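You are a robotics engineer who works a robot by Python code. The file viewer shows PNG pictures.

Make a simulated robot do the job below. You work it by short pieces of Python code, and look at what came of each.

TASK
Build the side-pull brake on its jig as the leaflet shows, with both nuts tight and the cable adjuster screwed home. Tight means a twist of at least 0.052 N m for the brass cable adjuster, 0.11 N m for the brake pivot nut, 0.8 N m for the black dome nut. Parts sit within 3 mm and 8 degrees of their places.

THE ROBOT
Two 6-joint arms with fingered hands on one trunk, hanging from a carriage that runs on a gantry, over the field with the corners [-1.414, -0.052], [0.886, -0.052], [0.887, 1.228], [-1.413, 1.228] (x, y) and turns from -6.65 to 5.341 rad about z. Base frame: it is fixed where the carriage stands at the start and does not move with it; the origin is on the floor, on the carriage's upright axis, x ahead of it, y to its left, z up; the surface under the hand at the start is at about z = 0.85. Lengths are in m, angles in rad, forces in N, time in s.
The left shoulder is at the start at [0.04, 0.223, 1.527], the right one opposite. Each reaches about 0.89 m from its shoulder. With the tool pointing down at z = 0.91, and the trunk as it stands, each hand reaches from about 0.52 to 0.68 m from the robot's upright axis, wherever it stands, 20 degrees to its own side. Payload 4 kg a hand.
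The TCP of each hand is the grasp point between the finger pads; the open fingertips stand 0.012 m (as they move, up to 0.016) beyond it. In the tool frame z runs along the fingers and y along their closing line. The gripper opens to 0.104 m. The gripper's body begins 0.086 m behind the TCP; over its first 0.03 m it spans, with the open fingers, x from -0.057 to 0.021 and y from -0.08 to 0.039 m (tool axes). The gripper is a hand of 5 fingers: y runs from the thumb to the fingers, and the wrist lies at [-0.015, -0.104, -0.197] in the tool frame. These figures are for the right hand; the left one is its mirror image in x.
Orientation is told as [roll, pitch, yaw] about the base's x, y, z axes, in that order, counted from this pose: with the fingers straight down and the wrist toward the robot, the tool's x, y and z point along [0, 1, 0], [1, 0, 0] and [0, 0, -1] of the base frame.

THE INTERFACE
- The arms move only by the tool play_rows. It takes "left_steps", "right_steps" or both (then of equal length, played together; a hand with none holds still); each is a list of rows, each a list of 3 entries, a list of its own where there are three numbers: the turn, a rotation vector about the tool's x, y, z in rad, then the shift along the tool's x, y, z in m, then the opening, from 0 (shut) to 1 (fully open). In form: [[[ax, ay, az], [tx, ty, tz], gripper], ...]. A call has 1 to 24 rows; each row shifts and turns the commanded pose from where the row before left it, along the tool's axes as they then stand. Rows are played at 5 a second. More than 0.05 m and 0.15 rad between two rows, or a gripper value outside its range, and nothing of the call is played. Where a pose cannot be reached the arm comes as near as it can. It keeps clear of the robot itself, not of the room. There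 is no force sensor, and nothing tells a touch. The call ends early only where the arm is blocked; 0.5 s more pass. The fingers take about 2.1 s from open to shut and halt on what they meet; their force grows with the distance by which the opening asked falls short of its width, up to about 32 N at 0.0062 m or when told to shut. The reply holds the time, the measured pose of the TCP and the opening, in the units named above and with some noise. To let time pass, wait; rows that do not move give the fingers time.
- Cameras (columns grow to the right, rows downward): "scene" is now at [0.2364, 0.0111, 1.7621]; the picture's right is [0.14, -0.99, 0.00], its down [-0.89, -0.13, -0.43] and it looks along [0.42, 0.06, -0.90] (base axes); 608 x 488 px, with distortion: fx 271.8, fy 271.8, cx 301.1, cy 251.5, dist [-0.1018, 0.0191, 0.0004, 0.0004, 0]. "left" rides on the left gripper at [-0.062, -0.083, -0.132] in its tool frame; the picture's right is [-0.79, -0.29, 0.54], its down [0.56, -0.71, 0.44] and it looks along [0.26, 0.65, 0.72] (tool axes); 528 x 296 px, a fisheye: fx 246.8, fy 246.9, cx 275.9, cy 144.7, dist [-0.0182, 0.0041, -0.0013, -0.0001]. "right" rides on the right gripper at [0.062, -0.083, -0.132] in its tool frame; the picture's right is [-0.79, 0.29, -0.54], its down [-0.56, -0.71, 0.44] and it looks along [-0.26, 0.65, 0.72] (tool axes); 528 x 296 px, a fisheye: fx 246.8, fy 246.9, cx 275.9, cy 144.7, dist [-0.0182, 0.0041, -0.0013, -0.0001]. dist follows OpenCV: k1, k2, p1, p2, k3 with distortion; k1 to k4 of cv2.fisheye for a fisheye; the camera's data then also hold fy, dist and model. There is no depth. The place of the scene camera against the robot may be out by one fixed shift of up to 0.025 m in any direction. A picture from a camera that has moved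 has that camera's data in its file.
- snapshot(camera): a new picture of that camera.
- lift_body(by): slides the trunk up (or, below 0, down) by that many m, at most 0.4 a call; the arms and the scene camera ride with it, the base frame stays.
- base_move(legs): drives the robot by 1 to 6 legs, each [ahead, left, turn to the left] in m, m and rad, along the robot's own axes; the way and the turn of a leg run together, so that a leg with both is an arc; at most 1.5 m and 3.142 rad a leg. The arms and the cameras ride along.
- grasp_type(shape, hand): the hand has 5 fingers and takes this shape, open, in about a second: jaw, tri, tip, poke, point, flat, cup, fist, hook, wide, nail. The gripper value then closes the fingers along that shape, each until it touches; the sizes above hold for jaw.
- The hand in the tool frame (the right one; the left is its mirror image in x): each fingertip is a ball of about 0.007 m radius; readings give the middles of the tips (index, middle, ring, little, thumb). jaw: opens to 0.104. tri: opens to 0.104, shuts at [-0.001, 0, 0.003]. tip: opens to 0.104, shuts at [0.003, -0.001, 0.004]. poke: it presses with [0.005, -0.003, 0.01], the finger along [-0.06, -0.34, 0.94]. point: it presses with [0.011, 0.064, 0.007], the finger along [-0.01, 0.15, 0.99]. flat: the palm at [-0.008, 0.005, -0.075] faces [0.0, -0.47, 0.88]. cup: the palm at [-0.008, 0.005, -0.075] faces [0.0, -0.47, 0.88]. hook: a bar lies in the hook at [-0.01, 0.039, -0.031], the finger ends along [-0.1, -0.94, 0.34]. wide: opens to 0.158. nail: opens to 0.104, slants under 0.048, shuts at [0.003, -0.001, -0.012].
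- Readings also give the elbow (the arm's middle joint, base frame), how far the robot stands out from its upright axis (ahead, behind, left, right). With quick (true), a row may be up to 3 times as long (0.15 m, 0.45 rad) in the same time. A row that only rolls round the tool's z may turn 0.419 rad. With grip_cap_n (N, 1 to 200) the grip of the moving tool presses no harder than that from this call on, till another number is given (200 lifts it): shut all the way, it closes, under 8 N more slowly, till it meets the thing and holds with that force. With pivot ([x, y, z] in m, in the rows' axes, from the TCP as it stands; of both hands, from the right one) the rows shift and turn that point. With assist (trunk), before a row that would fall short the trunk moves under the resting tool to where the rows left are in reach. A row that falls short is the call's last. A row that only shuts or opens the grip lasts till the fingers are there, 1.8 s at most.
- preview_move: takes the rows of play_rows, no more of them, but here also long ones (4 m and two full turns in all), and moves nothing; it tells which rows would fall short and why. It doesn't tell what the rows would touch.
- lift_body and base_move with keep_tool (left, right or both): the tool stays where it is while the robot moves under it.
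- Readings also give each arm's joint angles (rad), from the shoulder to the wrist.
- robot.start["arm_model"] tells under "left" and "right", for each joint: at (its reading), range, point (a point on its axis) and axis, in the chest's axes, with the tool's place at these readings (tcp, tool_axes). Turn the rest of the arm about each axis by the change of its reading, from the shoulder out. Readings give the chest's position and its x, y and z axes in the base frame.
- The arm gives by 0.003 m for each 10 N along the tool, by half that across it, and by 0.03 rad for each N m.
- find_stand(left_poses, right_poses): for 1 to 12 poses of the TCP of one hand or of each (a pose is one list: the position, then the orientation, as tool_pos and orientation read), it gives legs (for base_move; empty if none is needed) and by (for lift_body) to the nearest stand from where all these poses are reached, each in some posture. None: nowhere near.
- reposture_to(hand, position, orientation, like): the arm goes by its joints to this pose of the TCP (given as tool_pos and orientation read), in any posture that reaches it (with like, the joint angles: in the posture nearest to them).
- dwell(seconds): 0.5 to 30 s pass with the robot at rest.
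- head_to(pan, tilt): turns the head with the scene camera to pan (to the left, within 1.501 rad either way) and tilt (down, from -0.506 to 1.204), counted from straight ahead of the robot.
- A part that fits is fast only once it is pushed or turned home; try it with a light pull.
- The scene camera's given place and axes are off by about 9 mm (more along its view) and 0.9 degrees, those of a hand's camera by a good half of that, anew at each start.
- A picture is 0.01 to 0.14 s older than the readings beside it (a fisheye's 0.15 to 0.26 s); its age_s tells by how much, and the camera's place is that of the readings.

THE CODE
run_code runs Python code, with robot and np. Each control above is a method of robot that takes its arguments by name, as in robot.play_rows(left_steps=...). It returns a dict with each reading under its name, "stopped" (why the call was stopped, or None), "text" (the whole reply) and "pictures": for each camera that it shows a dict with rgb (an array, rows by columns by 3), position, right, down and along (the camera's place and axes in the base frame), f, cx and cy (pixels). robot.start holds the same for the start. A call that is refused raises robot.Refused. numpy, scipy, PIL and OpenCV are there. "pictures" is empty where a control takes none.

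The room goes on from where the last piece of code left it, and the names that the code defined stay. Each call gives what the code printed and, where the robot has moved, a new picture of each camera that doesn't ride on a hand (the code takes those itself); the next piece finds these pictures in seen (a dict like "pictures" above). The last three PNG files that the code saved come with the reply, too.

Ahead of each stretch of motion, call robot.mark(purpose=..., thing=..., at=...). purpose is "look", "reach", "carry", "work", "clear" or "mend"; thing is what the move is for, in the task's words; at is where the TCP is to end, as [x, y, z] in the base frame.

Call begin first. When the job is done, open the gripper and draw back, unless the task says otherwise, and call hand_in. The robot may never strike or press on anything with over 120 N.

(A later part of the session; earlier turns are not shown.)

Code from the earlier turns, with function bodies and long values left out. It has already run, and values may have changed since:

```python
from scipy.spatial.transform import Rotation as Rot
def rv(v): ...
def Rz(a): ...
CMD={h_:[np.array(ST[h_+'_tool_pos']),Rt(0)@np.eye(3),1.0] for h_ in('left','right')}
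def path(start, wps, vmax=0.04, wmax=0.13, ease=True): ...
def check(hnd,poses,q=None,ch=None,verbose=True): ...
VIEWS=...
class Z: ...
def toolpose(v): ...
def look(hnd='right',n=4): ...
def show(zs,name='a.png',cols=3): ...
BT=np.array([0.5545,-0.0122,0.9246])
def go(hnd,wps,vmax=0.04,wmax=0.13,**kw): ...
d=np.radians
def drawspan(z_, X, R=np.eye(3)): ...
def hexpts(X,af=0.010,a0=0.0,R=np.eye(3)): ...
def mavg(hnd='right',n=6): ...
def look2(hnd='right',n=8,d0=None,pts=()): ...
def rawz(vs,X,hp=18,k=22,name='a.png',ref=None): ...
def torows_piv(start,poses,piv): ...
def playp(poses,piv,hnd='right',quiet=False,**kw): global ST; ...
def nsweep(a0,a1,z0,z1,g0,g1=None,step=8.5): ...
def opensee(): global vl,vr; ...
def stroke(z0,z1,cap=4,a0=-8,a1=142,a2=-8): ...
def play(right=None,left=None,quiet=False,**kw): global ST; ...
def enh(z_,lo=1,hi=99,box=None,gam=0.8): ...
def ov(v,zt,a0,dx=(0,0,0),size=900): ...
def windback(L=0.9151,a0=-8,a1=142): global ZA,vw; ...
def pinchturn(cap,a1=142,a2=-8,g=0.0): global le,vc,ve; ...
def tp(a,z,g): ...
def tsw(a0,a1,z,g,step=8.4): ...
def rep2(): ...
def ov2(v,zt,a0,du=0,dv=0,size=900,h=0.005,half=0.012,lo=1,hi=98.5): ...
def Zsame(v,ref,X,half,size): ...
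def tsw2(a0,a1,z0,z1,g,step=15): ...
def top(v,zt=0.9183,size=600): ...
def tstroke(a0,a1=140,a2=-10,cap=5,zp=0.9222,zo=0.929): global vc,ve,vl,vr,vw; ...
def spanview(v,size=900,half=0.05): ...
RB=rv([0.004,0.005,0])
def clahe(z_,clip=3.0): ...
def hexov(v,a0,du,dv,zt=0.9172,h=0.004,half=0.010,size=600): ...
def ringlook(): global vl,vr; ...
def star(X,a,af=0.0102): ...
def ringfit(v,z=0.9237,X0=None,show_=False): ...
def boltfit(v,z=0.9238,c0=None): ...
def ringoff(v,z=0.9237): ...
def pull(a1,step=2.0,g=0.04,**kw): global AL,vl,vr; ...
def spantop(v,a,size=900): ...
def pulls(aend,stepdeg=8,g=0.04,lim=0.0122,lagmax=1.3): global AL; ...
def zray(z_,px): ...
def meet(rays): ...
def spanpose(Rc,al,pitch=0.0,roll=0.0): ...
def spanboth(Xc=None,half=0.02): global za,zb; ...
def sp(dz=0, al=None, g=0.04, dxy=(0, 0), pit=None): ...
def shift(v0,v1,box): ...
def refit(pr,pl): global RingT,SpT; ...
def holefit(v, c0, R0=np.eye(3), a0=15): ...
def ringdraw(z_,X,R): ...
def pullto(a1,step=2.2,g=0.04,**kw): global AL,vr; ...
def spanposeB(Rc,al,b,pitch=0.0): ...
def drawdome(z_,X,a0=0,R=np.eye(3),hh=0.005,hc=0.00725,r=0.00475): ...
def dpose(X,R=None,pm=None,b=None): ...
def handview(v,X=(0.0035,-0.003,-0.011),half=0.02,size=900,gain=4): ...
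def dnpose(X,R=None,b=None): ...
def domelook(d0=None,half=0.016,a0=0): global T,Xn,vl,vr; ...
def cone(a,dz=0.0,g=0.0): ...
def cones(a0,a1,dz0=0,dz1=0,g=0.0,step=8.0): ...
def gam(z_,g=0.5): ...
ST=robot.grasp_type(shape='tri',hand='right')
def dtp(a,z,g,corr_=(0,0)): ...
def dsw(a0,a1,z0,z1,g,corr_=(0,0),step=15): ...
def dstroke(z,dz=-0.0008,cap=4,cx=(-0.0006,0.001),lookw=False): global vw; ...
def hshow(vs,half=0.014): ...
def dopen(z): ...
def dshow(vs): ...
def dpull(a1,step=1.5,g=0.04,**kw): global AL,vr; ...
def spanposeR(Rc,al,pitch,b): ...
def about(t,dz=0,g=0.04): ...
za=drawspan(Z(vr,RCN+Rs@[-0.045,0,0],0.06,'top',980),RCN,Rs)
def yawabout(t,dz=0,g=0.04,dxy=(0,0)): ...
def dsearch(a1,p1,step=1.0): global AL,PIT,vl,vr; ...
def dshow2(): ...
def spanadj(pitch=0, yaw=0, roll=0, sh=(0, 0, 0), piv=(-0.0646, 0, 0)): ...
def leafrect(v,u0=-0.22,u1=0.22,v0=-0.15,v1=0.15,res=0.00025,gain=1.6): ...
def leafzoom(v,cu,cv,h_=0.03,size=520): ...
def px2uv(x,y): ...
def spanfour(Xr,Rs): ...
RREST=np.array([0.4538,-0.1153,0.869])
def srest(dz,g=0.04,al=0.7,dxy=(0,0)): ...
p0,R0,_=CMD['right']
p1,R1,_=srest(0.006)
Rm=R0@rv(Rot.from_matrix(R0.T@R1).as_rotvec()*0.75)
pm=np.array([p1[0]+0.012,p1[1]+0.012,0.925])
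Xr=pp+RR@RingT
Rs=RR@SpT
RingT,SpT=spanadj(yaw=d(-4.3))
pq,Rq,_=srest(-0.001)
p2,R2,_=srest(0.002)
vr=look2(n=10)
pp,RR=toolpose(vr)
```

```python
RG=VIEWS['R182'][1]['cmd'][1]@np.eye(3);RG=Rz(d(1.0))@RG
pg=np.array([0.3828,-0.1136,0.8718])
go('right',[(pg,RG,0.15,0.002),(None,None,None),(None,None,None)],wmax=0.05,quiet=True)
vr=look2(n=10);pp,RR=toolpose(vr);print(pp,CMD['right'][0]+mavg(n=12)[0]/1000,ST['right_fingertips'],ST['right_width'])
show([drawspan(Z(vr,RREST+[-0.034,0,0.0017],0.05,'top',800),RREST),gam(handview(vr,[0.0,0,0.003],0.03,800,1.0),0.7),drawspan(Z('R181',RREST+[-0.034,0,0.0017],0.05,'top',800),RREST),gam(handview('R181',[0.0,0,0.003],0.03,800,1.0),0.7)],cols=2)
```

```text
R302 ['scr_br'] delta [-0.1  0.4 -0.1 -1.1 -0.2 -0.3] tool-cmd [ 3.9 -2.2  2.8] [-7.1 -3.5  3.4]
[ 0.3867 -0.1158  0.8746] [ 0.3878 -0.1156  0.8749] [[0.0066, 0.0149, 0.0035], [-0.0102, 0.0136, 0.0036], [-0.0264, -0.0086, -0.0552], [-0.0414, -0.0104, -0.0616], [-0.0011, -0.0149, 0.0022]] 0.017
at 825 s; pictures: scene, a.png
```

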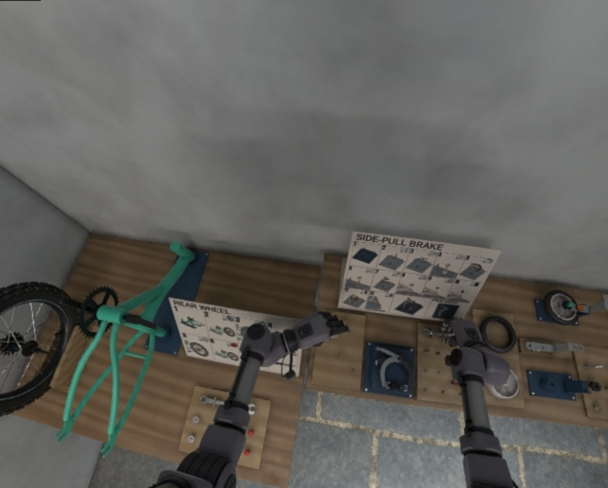

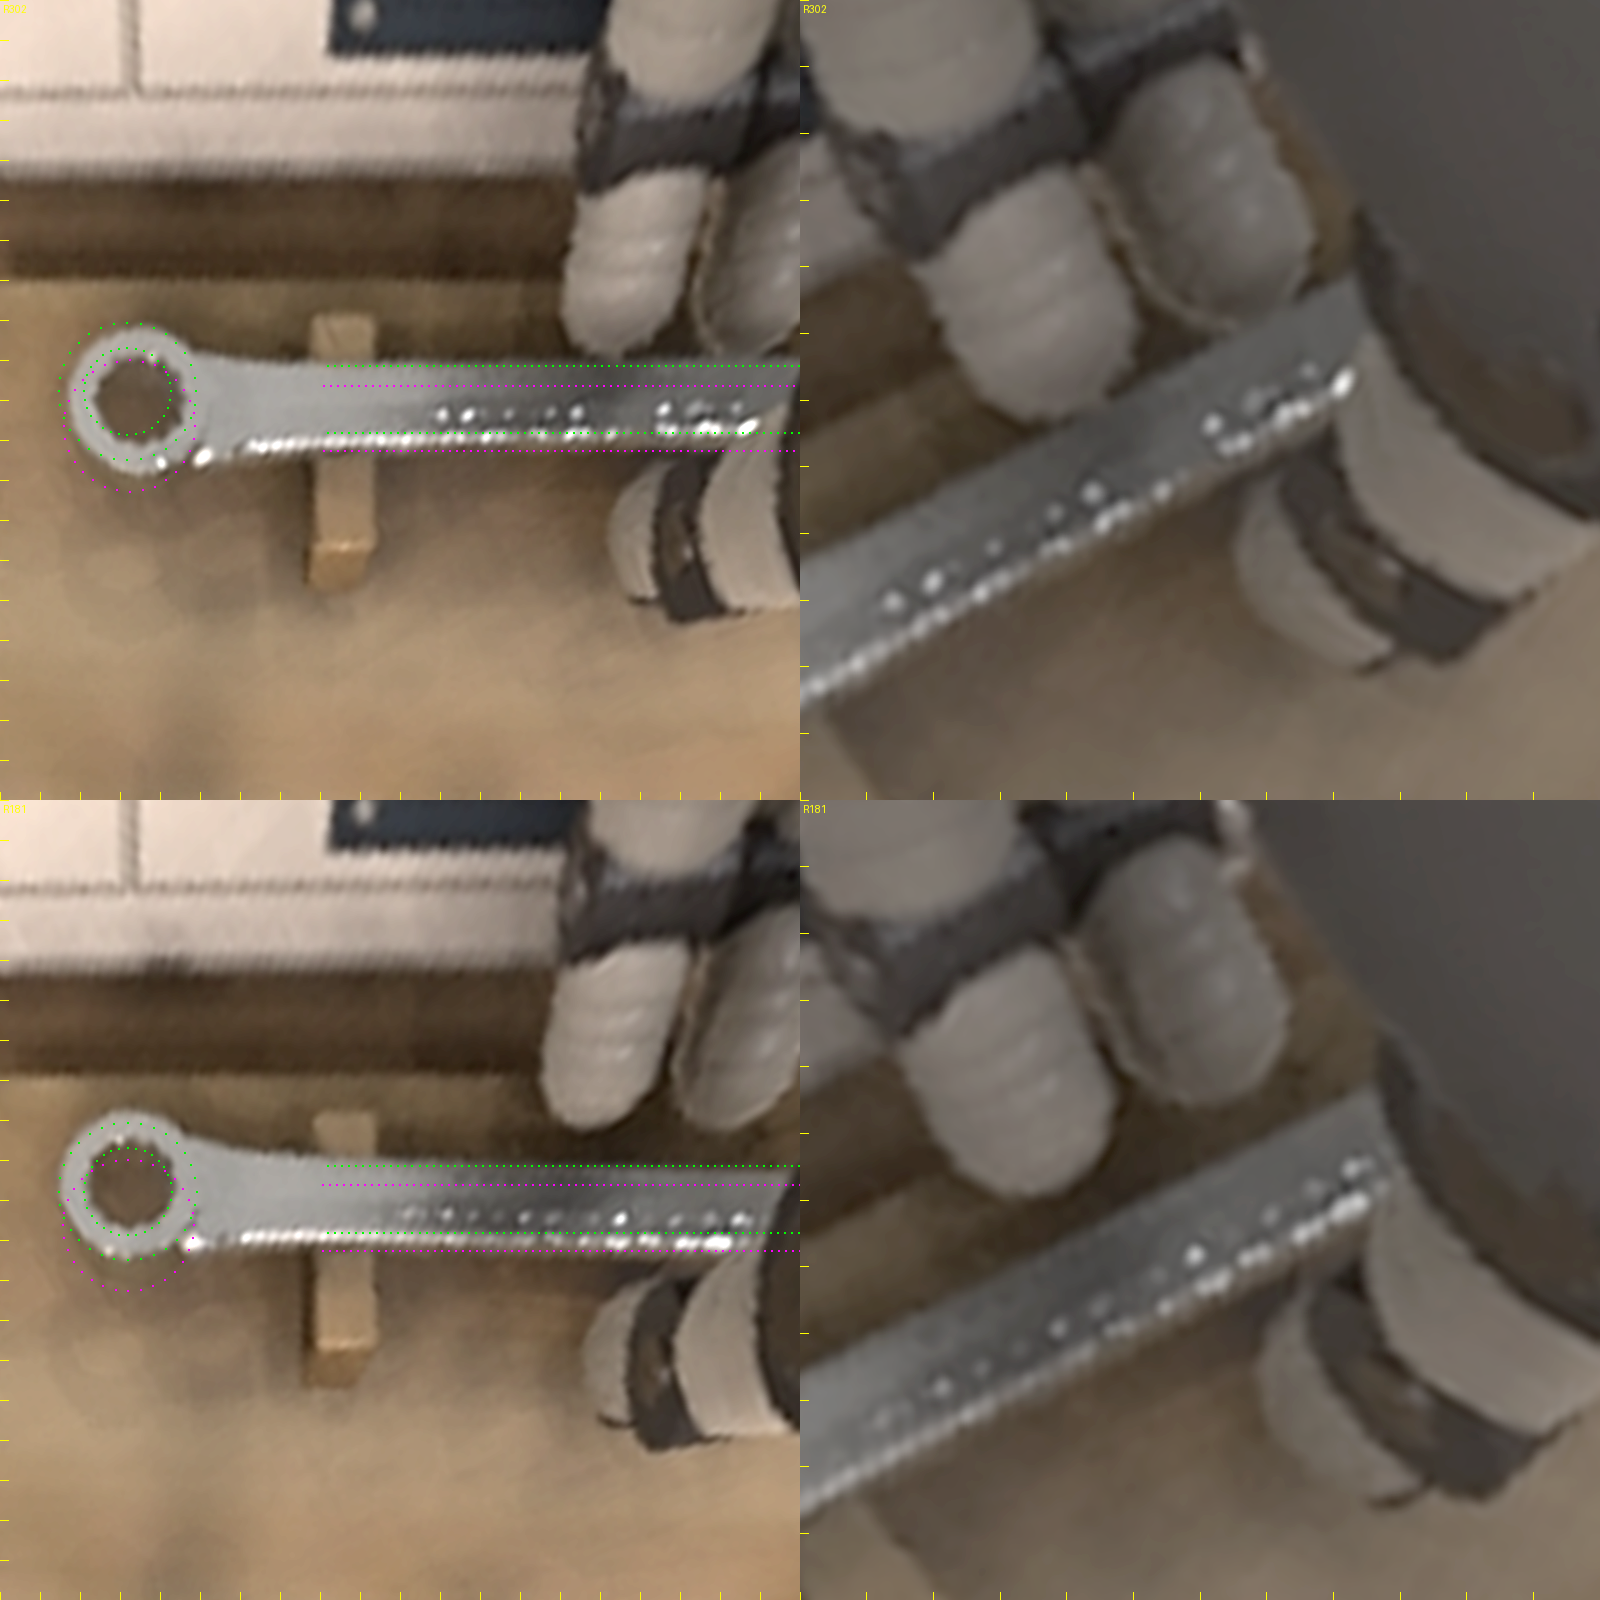

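```python
robot.mark(purpose='reach',thing='spanner',at=[0.3868,-0.115,0.874])
pg=pg+[0,0.0008,-0.0009]
go('right',[(pg,RG,0.15,0.002),(None,None,0.04),(None,None,None),(None,None,None)],grip_cap_n=10,quiet=True)
vr=look2(n=10);pp,RR=toolpose(vr);print(pp,CMD['right'][0]+mavg(n=12)[0]/1000,ST['right_fingertips'],ST['right_width'])
show([drawspan(Z(vr,RREST+[-0.034,0,0.0017],0.05,'top',800),RREST),gam(handview(vr,[0.0,0,0.003],0.03,800,1.0),0.7),drawspan(Z('R182',RREST+[-0.034,0,0.0017],0.05,'top',800),RREST),gam(handview('R182',[0.0,0,0.003],0.03,800,1.0),0.7)],cols=2)
```

```text
R303 ['scr_br'] delta [ 0.   0.3 -0.1 -0.9 -0.  -0.3] tool-cmd [ 3.  -1.7  3.1] [-5.1 -2.3  3.3]
[ 0.3858 -0.1145  0.874 ] [ 0.3868 -0.1144  0.8743] [[0.0065, 0.0109, 0.0042], [-0.0098, 0.0082, 0.004], [-0.0259, -0.0072, -0.0631], [-0.0407, -0.0091, -0.068], [0.0006, -0.0106, 0.0033]] 0.0062
at 827 s; pictures: scene, a.png
```

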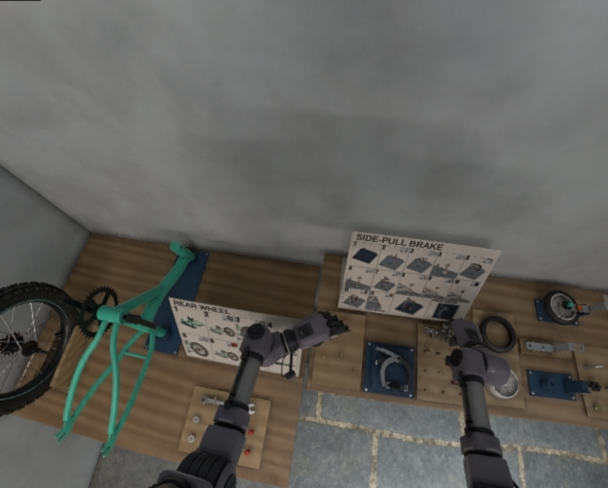

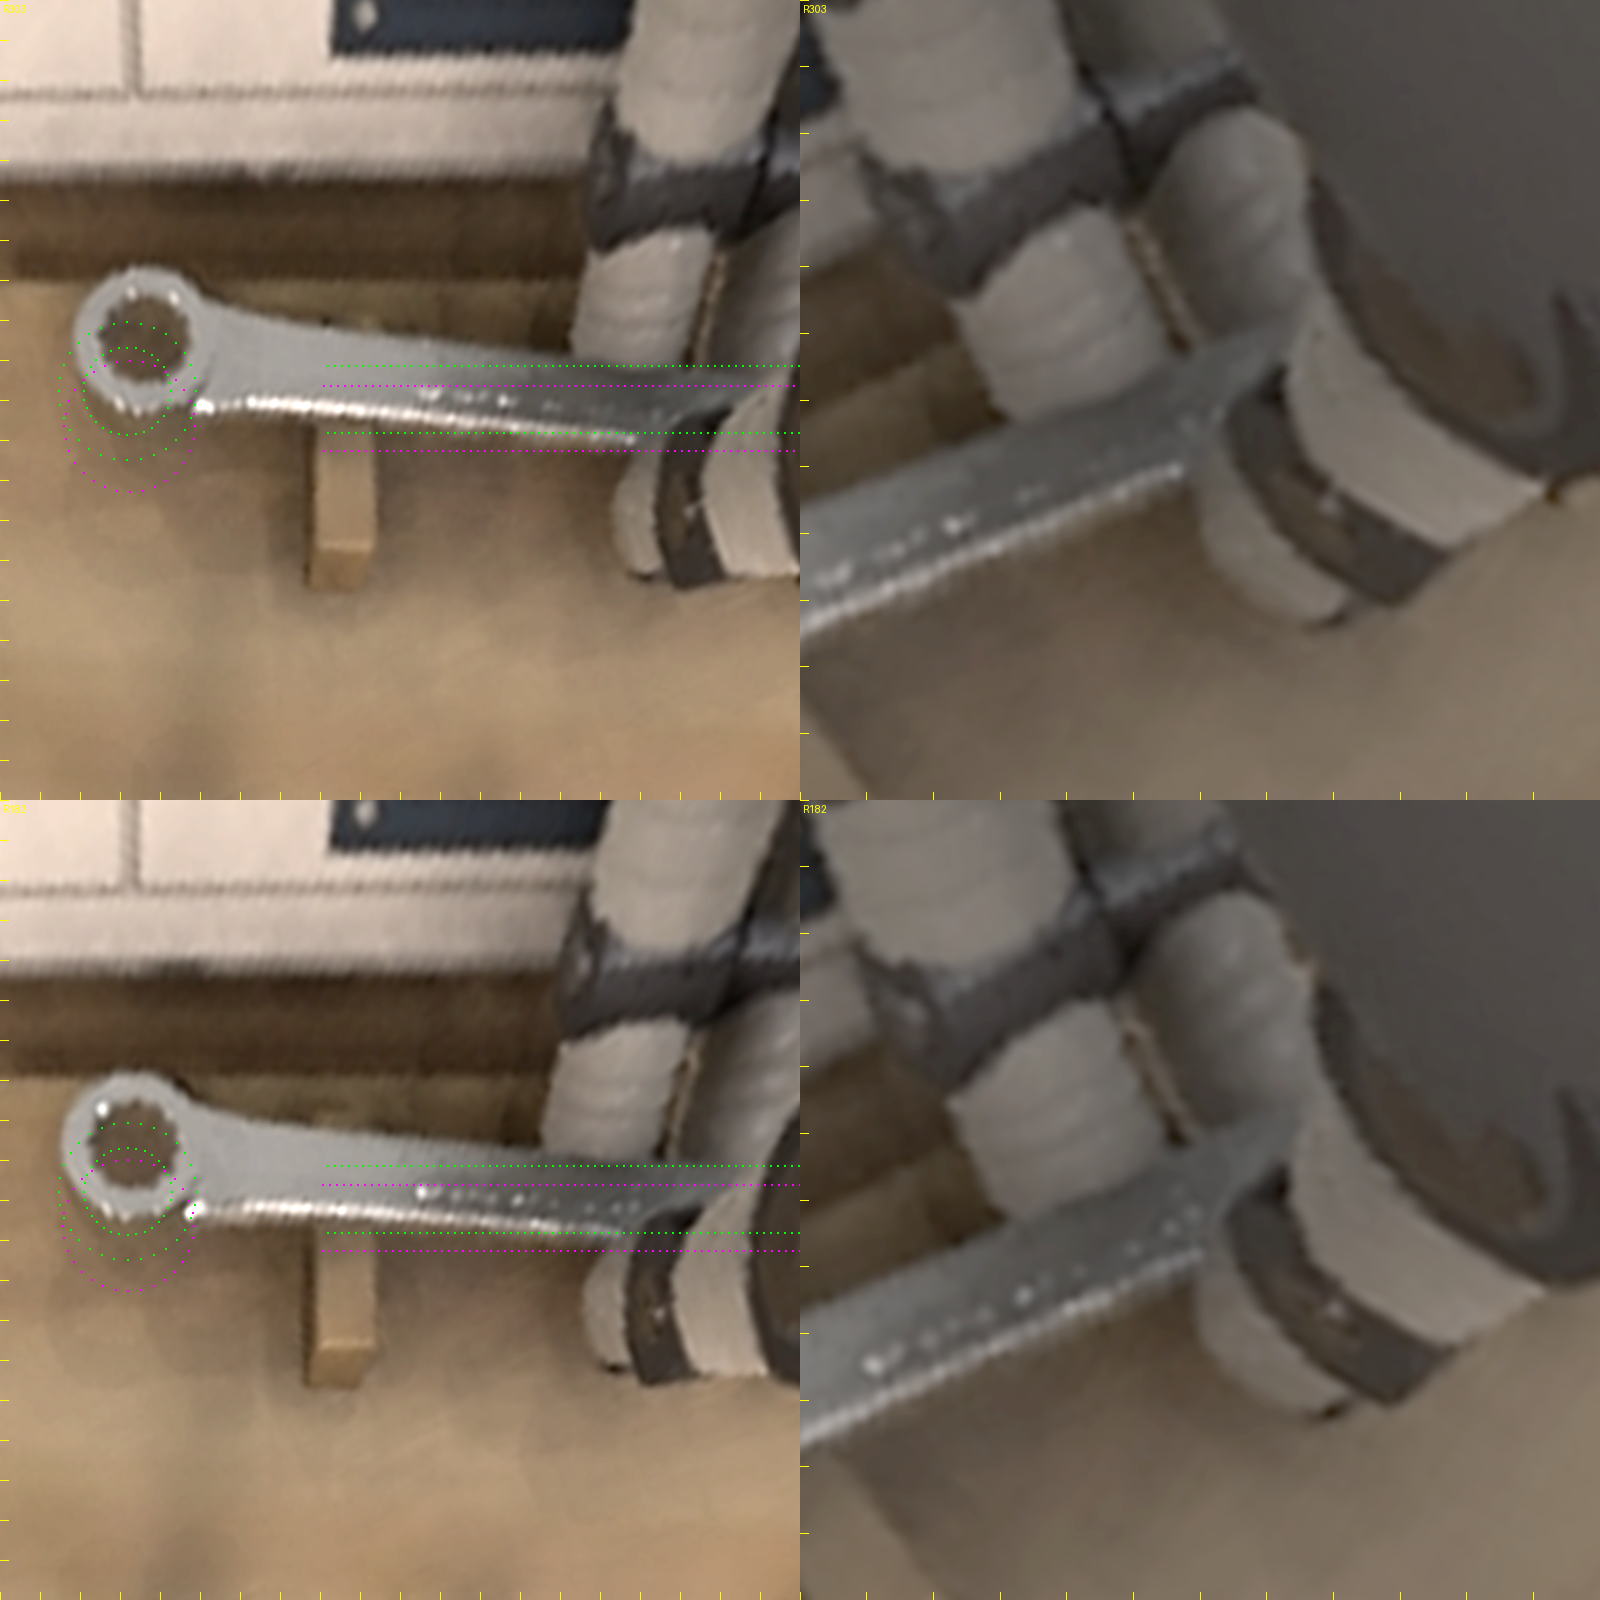

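```python
robot.mark(purpose='carry',thing='spanner',at=[0.55,-0.078,0.94])
go('right',[(pg+[0,0.001,0.008],RG,0.04,0.004),(pg+[0.002,0.004,0.02],RG,0.04,0.008),(None,None,None),(None,None,None)],quiet=True)
vr=look2(n=10);pp,RR=toolpose(vr);print(pp,ST['right_fingertips'],ST['right_width'])
p3,R3=toolpose('R303');Rs=Rz(d(-5.8));SpT=R3.T@Rs;RingT=R3.T@(np.array([0.4522,-0.1217,0.869])-p3);print(RingT,SpT.round(3))
Xr=pp+RR@RingT;Rs=RR@SpT
show([spanview(vr,800),drawspan(Z(vr,Xr,0.015,'side',800),Xr,Rs),gam(handview(vr,[0.0,0,0.003],0.03,800,1.0),0.7),gam(handview('R183',[0.0,0,0.003],0.03,800,1.0),0.7)],cols=2)
```

```text
R304 ['scr_br'] delta [-0.2  0.3 -0.1 -0.8 -0.5 -0.1] tool-cmd [ 3.4 -1.2  2.3] [-4.6 -3.2  3.9]
[ 0.3882 -0.11    0.8932] [[0.0065, 0.0109, 0.0042], [-0.0103, 0.0092, 0.0038], [-0.0268, -0.0043, -0.0648], [-0.0431, -0.0073, -0.0703], [0.0006, -0.0096, 0.0023]] 0.0068
[0.0663 0.0077 0.0051] [[ 0.994  0.112 -0.005]
 [ 0.112 -0.992  0.05 ]
 [ 0.001 -0.05  -0.999]]
at 828 s; pictures: scene, a.png
```

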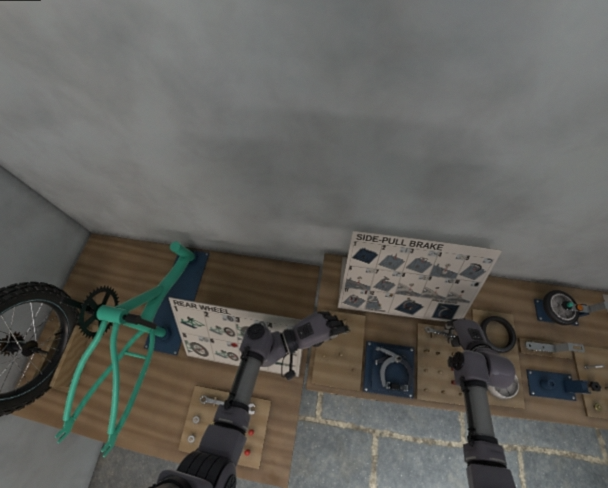

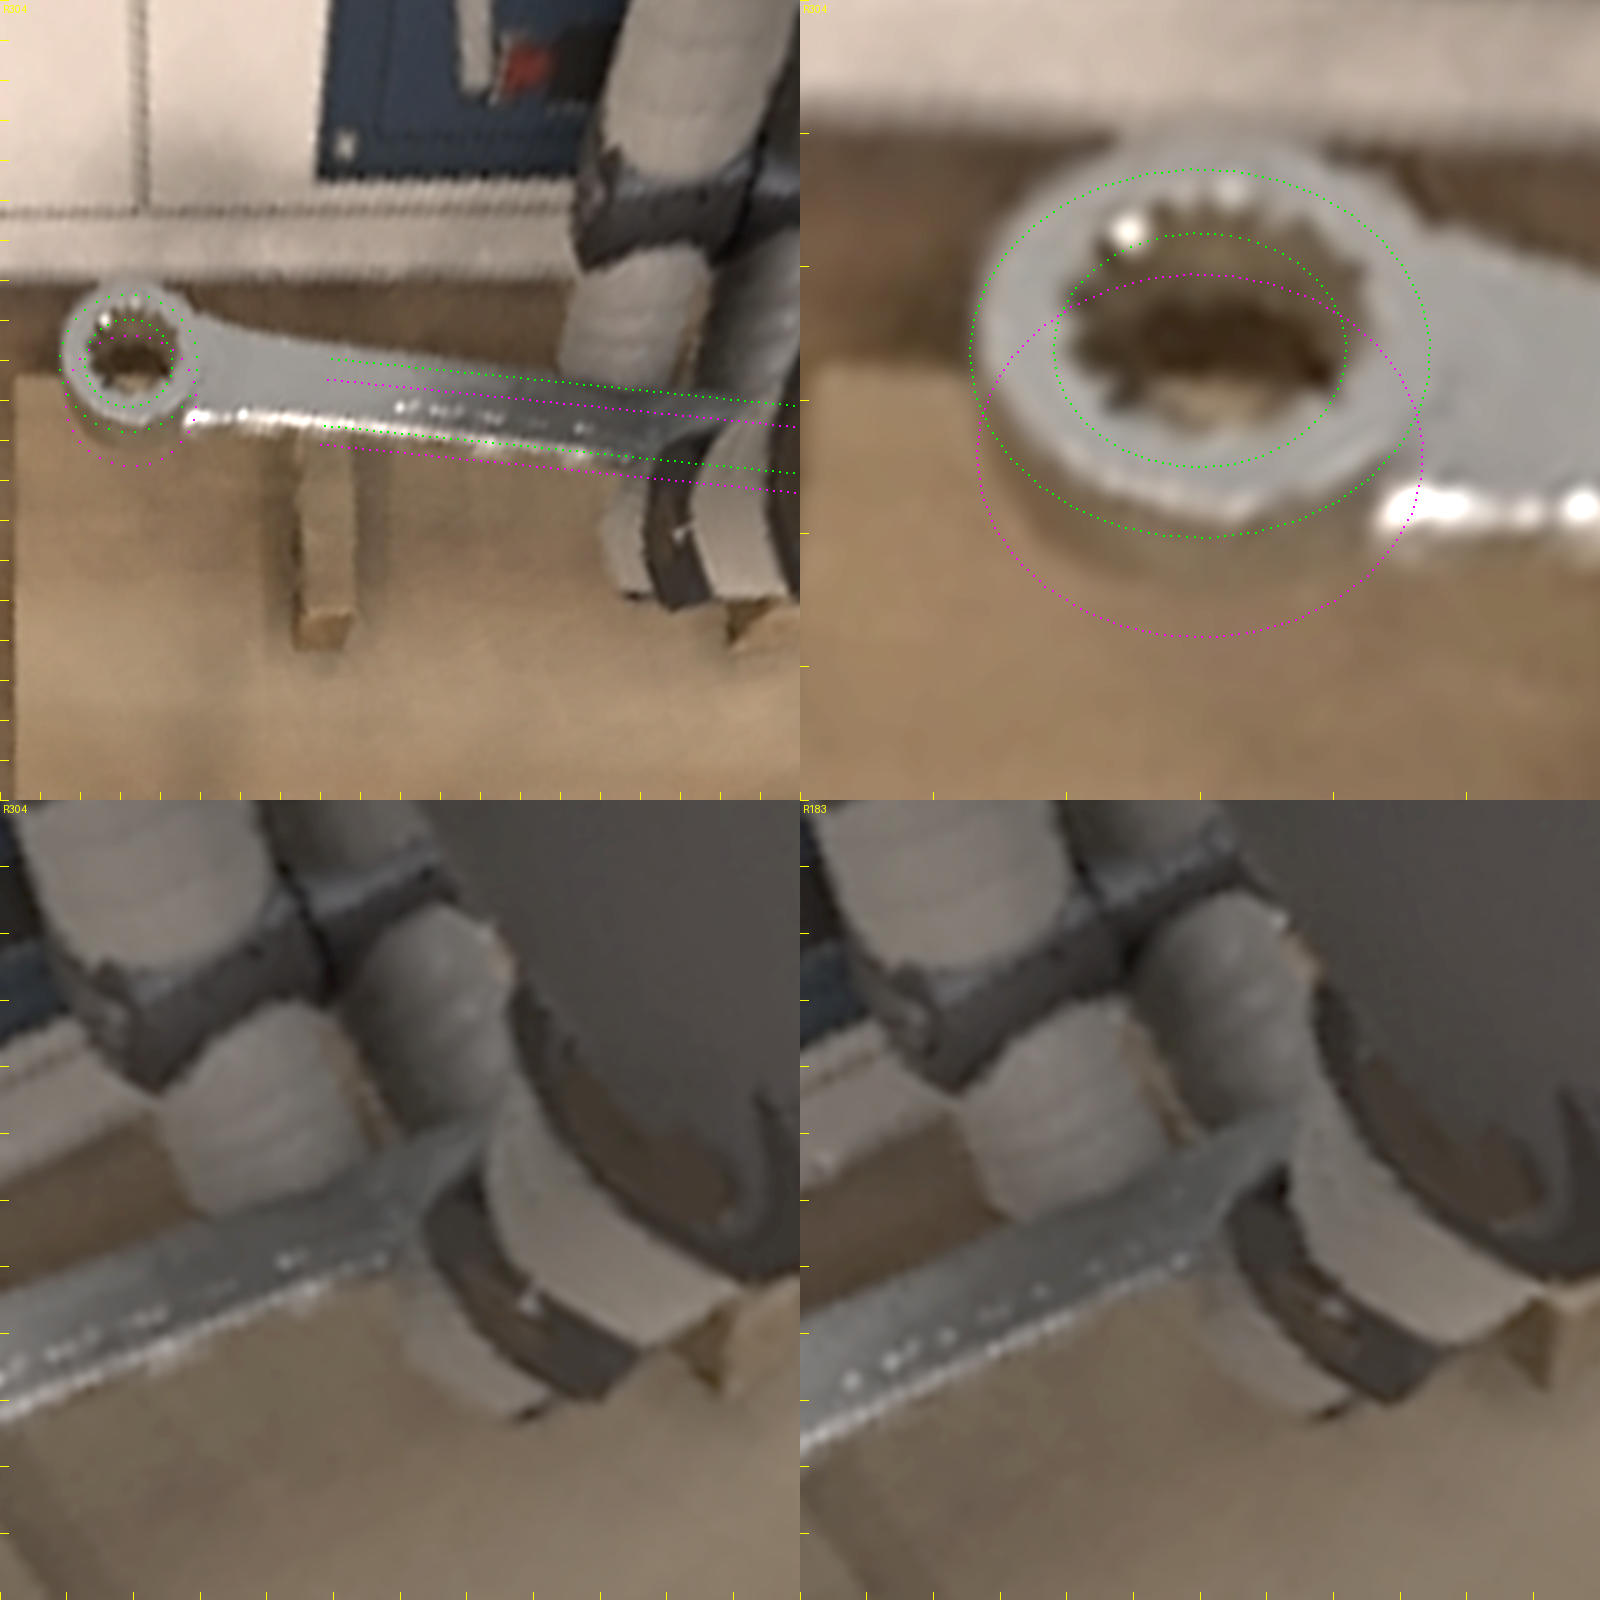

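```python
RingT,SpT=spanadj(yaw=d(-0.6),pitch=d(-0.4),sh=(-0.0003,0,0))
AL=85;PIT=0;RC=np.array([0.5532,-0.0120,0.9245])
p0,R0,_=CMD['right'];p1,R1,_=sp(0.014)
robot.mark(purpose='carry',thing='spanner',at=[float(x) for x in p1])
a_=Rot.from_matrix(R0.T@R1).as_rotvec()
wps=[(p0+(p1-p0)*[0.15,0.3,0]+[0,0,0.04],R0@rv(a_*0.12),0.04,0.025),(np.r_[(p0+(p1-p0)*0.75)[:2],p1[2]+0.012],R0@rv(a_*0.75),0.04,0.03),(p1+[0,0,0.006],R1,0.04,0.02),(p1,R1,0.04,0.004),(None,None,None),(None,None,None)]
poses=path(CMD['right'],wps,0.04,0.13)
for q in poses:
    Rt=RB.T@q[1];print((q[0]+Rt@RingT+[0.004,0,0.001]).round(3),(q[0]+Rt@(RingT+SpT@[-0.131,0,0])).round(3),end=' | ')
print(check('right',poses,verbose=False))
```

```text
[ 0.467 -0.106  0.907] [ 0.332 -0.104  0.905] | [ 0.479 -0.095  0.927] [ 0.344 -0.105  0.925] | [ 0.49  -0.085  0.931] [ 0.358 -0.112  0.929] | [ 0.5   -0.075  0.934] [ 0.372 -0.118  0.932] | [ 0.508 -0.066  0.937] [ 0.387 -0.124  0.935] | [ 0.516 -0.057  0.94 ] [ 0.403 -0.129  0.938] | [ 0.523 -0.049  0.943] [ 0.42  -0.134  0.942] | [ 0.529 -0.041  0.947] [ 0.437 -0.138  0.945] | [ 0.535 -0.034  0.95 ] [ 0.456 -0.141  0.948] | [ 0.54  -0.028  0.953] [ 0.474 -0.144  0.952] | [ 0.544 -0.023  0.951] [ 0.49  -0.145  0.95 ] | [ 0.547 -0.019  0.95 ] [ 0.506 -0.145  0.949] | [ 0.551 -0.016  0.948] [ 0.522 -0.144  0.947] | [ 0.554 -0.013  0.947] [ 0.539 -0.143  0.946] | [ 0.554 -0.013  0.944] [ 0.539 -0.143  0.943] | [ 0.554 -0.013  0.941] [ 0.539 -0.143  0.94 ] | [ 0.554 -0.013  0.941] [ 0.539 -0.143  0.94 ] | [ 0.554 -0.013  0.941] [ 0.539 -0.143  0.94 ] | (np.float64(8.950701685899288e-06), np.float64(0.4163247766265117), np.float64(0.16166230513798974), array([ 0.1003,  0.2327,  1.4302,  0.9201, -1.5792, -1.6499]))
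at 828 s; pictures: none, as the robot has not moved
```

```python
play(right=poses,quiet=True)
vl=look('left',8);vr=look2(n=10);spanboth(BT+[0,0,0.006],0.02)
print(ST['right_fingertips'],ST['right_width'])
```

```text
R305 ['scr_bl', 'scr_br', 'scr_fr'] delta [ 0.1  0.5  0.9 -0.6  0.7 -1.6] tool-cmd [3.6 1.2 2.7] [-7.1 -2.4 -2.6]
ring [ 0.554  -0.0117  0.9422] al 84.8 up [0.003 0.003 1.   ]
[[0.0065, 0.0109, 0.0042], [-0.0095, 0.0102, 0.0028], [-0.0271, -0.0043, -0.0654], [-0.0431, -0.0073, -0.0703], [0.001, -0.0104, 0.0026]] 0.0066
at 832 s; pictures: scene, a.png
```

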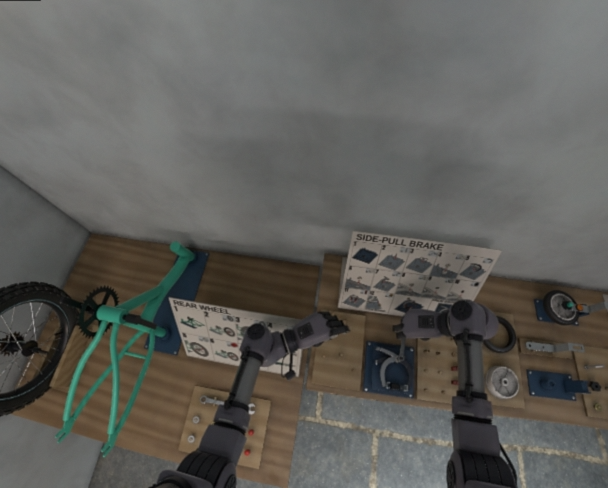

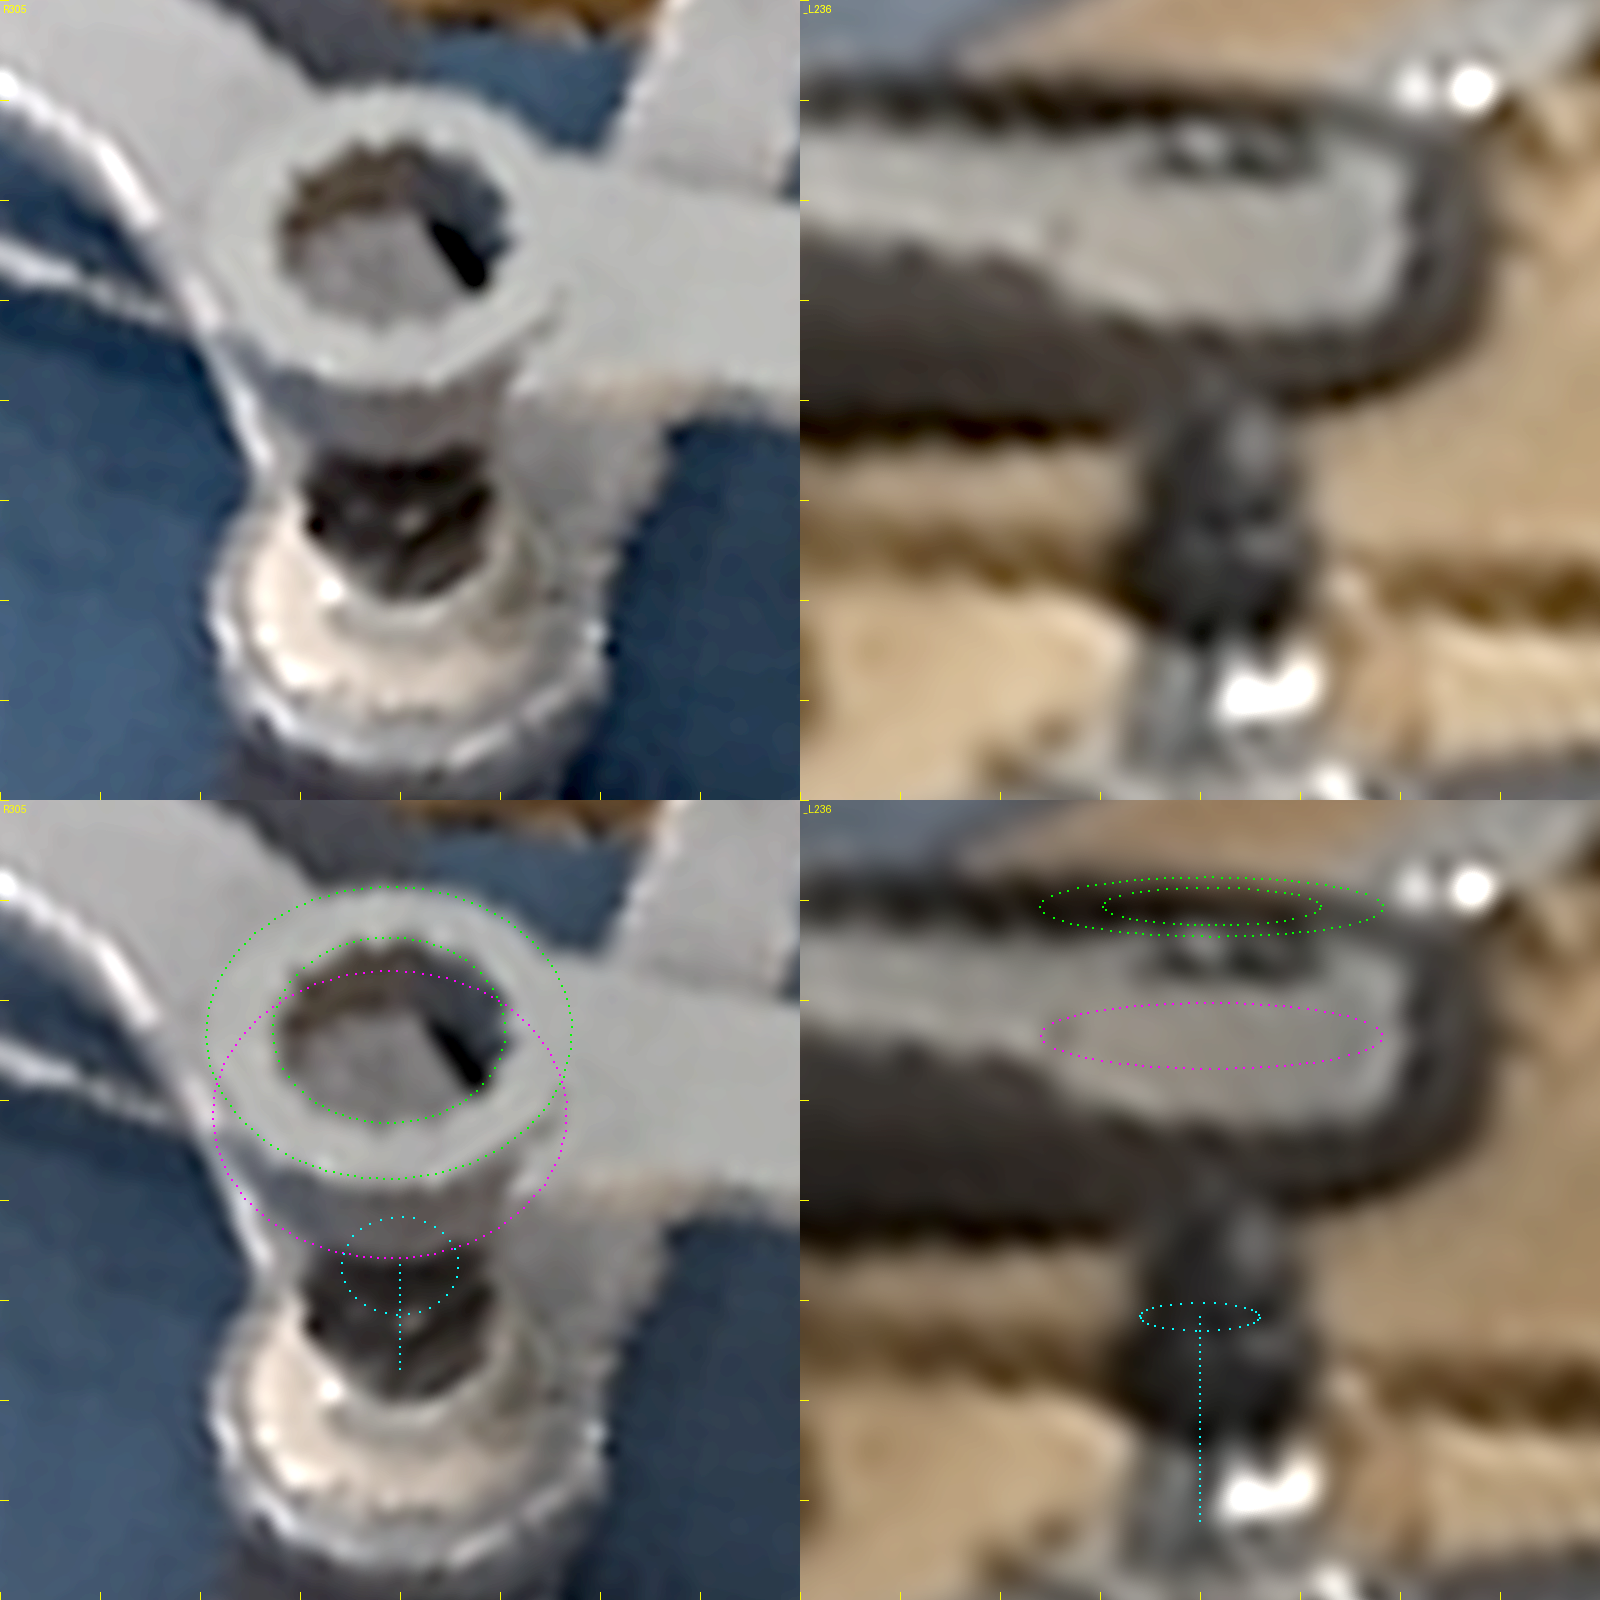

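```python
def onplane(z_,px,zz):
    o,u=zray(z_,px);return o+u*(zz-o[2])/u[2]
print('ring top',onplane(za,(393,233),0.9395+0.00325).round(4))
print('nut corner',onplane(za,(398,603),0.9200).round(4),(BT+0.0056*np.array([np.cos(d(175)),np.sin(d(175)),0])).round(4))
zc=Z(vr,[BT[0],BT[1],0.919],0.014,'side',800);drawdome(zc,[BT[0],BT[1],0.9198],d(25));zc.circ([BT[0],BT[1],0.9115],0.0105,col=(255,255,0));zc.line(hexpts(np.array([BT[0],BT[1],0.918]),0.010,d(19-30)),(255,0,0))
zd=Z('R255',[BT[0],BT[1],0.919],0.014,'side',800);drawdome(zd,[BT[0],BT[1],0.9198],d(25));zd.circ([BT[0],BT[1],0.9115],0.0105,col=(255,255,0));zd.circ([BT[0],BT[1],0.9266],0.0085,col=(255,0,0))
show([gam(zc,0.8),zd],cols=2)
```

```text
ring top [ 0.5558 -0.0118  0.9428]
nut corner [ 0.549  -0.0124  0.92  ] [ 0.5489 -0.0117  0.9246]
at 832 s; pictures: a.png
```

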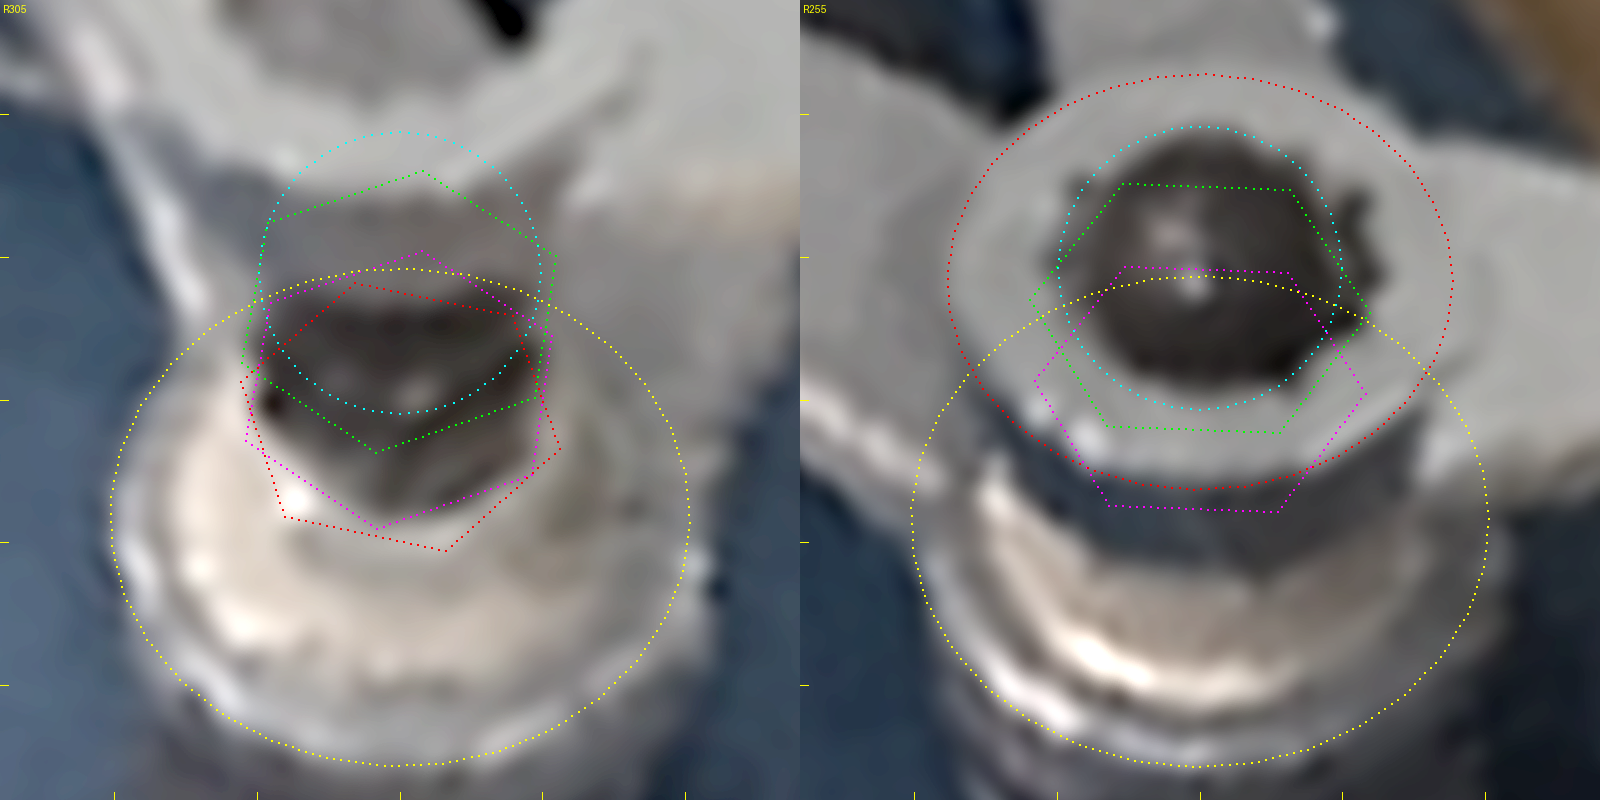

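```python
robot.mark(purpose='work',thing='black dome nut',at=[float(x) for x in sp(0)[0]])
RC=RC+np.array([-0.0013,-0.0005,-0.0008]);AL=88
play(right=[sp(0.0125,86.5),sp(0.0105),sp(0.0085),sp(0.0065),sp(0.005),sp(0.0046),sp(0.0046),sp(0.0046)],quiet=True)
vl=look('left',8);vr=look2(n=10);spanboth(BT+[0,0,0.002],0.016)
print(ST['right_fingertips'],ST['right_width'])
```

```text
R306 ['scr_bl', 'scr_br', 'scr_fr'] delta [ 0.1  0.8 -0.5 -0.3  0.2 -2.2] tool-cmd [3.7 0.9 2.7] [-9.8 -2.   2.6]
ring [ 0.5525 -0.0126  0.9318] al 88.1 up [0.003 0.006 1.   ]
[[0.0049, 0.0107, 0.0031], [-0.0099, 0.0085, 0.0034], [-0.0271, -0.0043, -0.0654], [-0.0431, -0.0073, -0.0703], [0.0, -0.01, 0.0024]] 0.0072
at 834 s; pictures: scene, a.png
```

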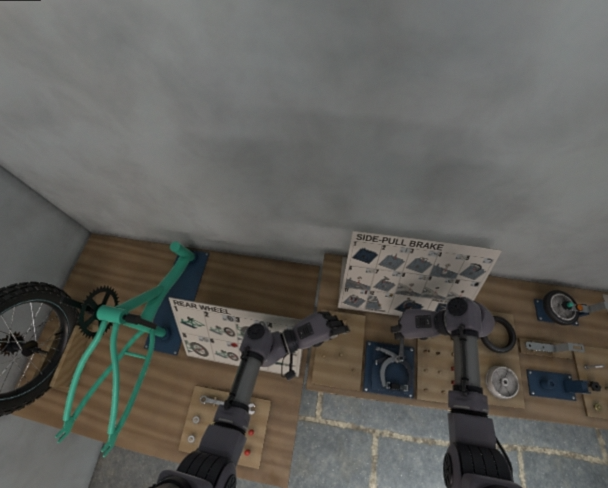

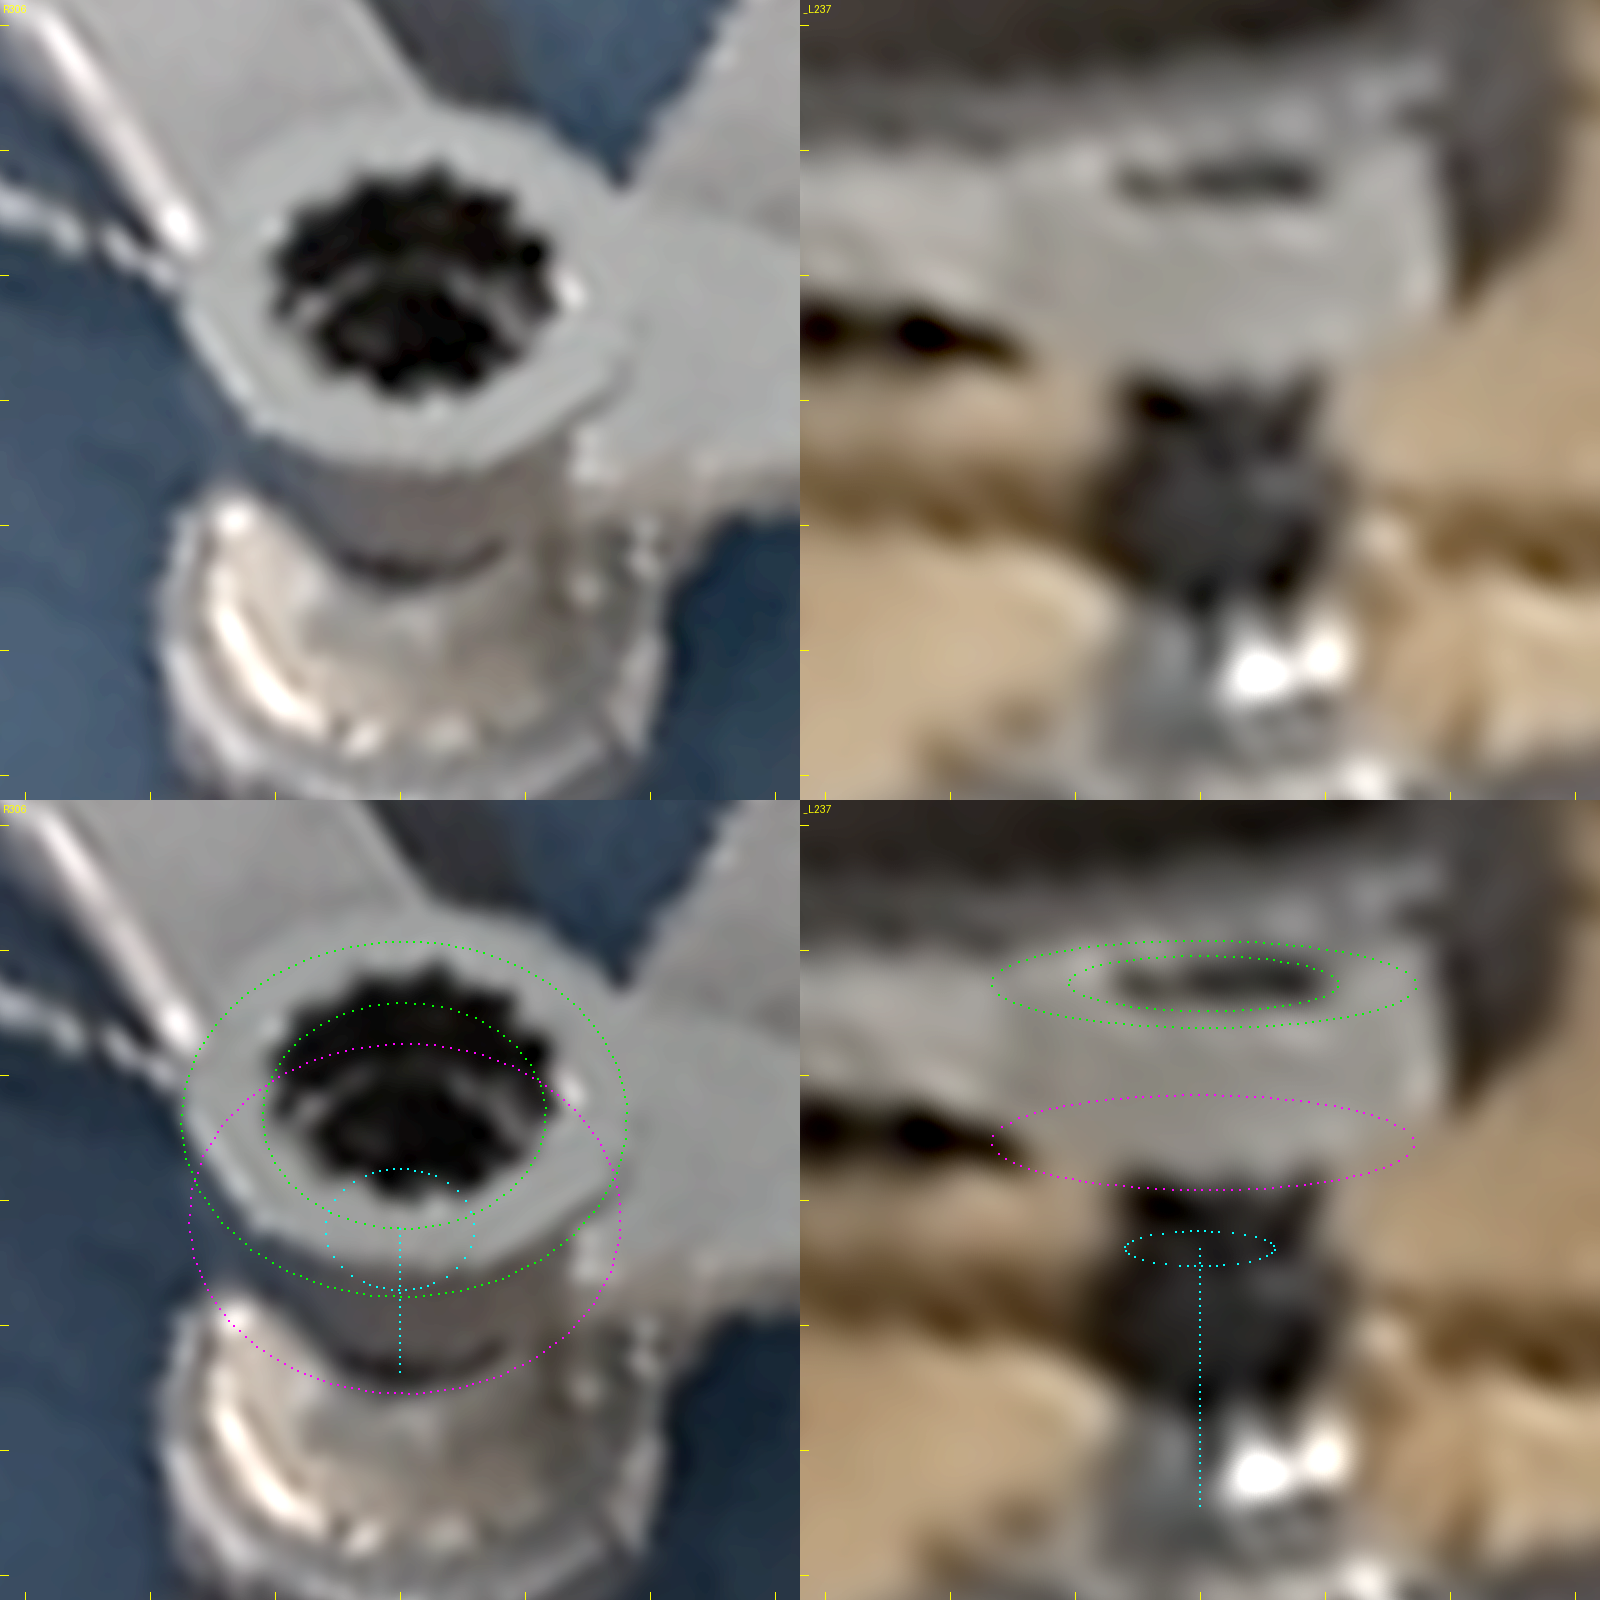

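```python
print('ring top',onplane(za,(416,285),0.9353).round(4))
zs=[]
for v,Xg in (('R306',[0.5545,-0.0124,0.9320]),('R284',[0.5545,-0.0122,0.9275])):
    zc=Z(v,[BT[0],BT[1],0.928],0.012,'side',800);zs.append(gam(Z(v,[BT[0],BT[1],0.928],0.012,'side',800),0.55));drawdome(zc,[BT[0],BT[1],0.9198],d(28));zc.circ([BT[0],BT[1],0.9115],0.0105,col=(255,255,0))
    zc.circ(np.array(Xg)+[0,0,0.00325],0.0054,col=(255,0,0));zc.circ(np.array(Xg)+[0,0,0.00325],0.0087,col=(255,0,0));zc.circ(np.array(Xg)-[0,0,0.00325],0.0054,col=(255,128,0));zs.append(gam(zc,0.55))
show(zs,cols=2)
```

```text
ring top [ 0.5537 -0.0129  0.9353]
at 834 s; pictures: a.png
```

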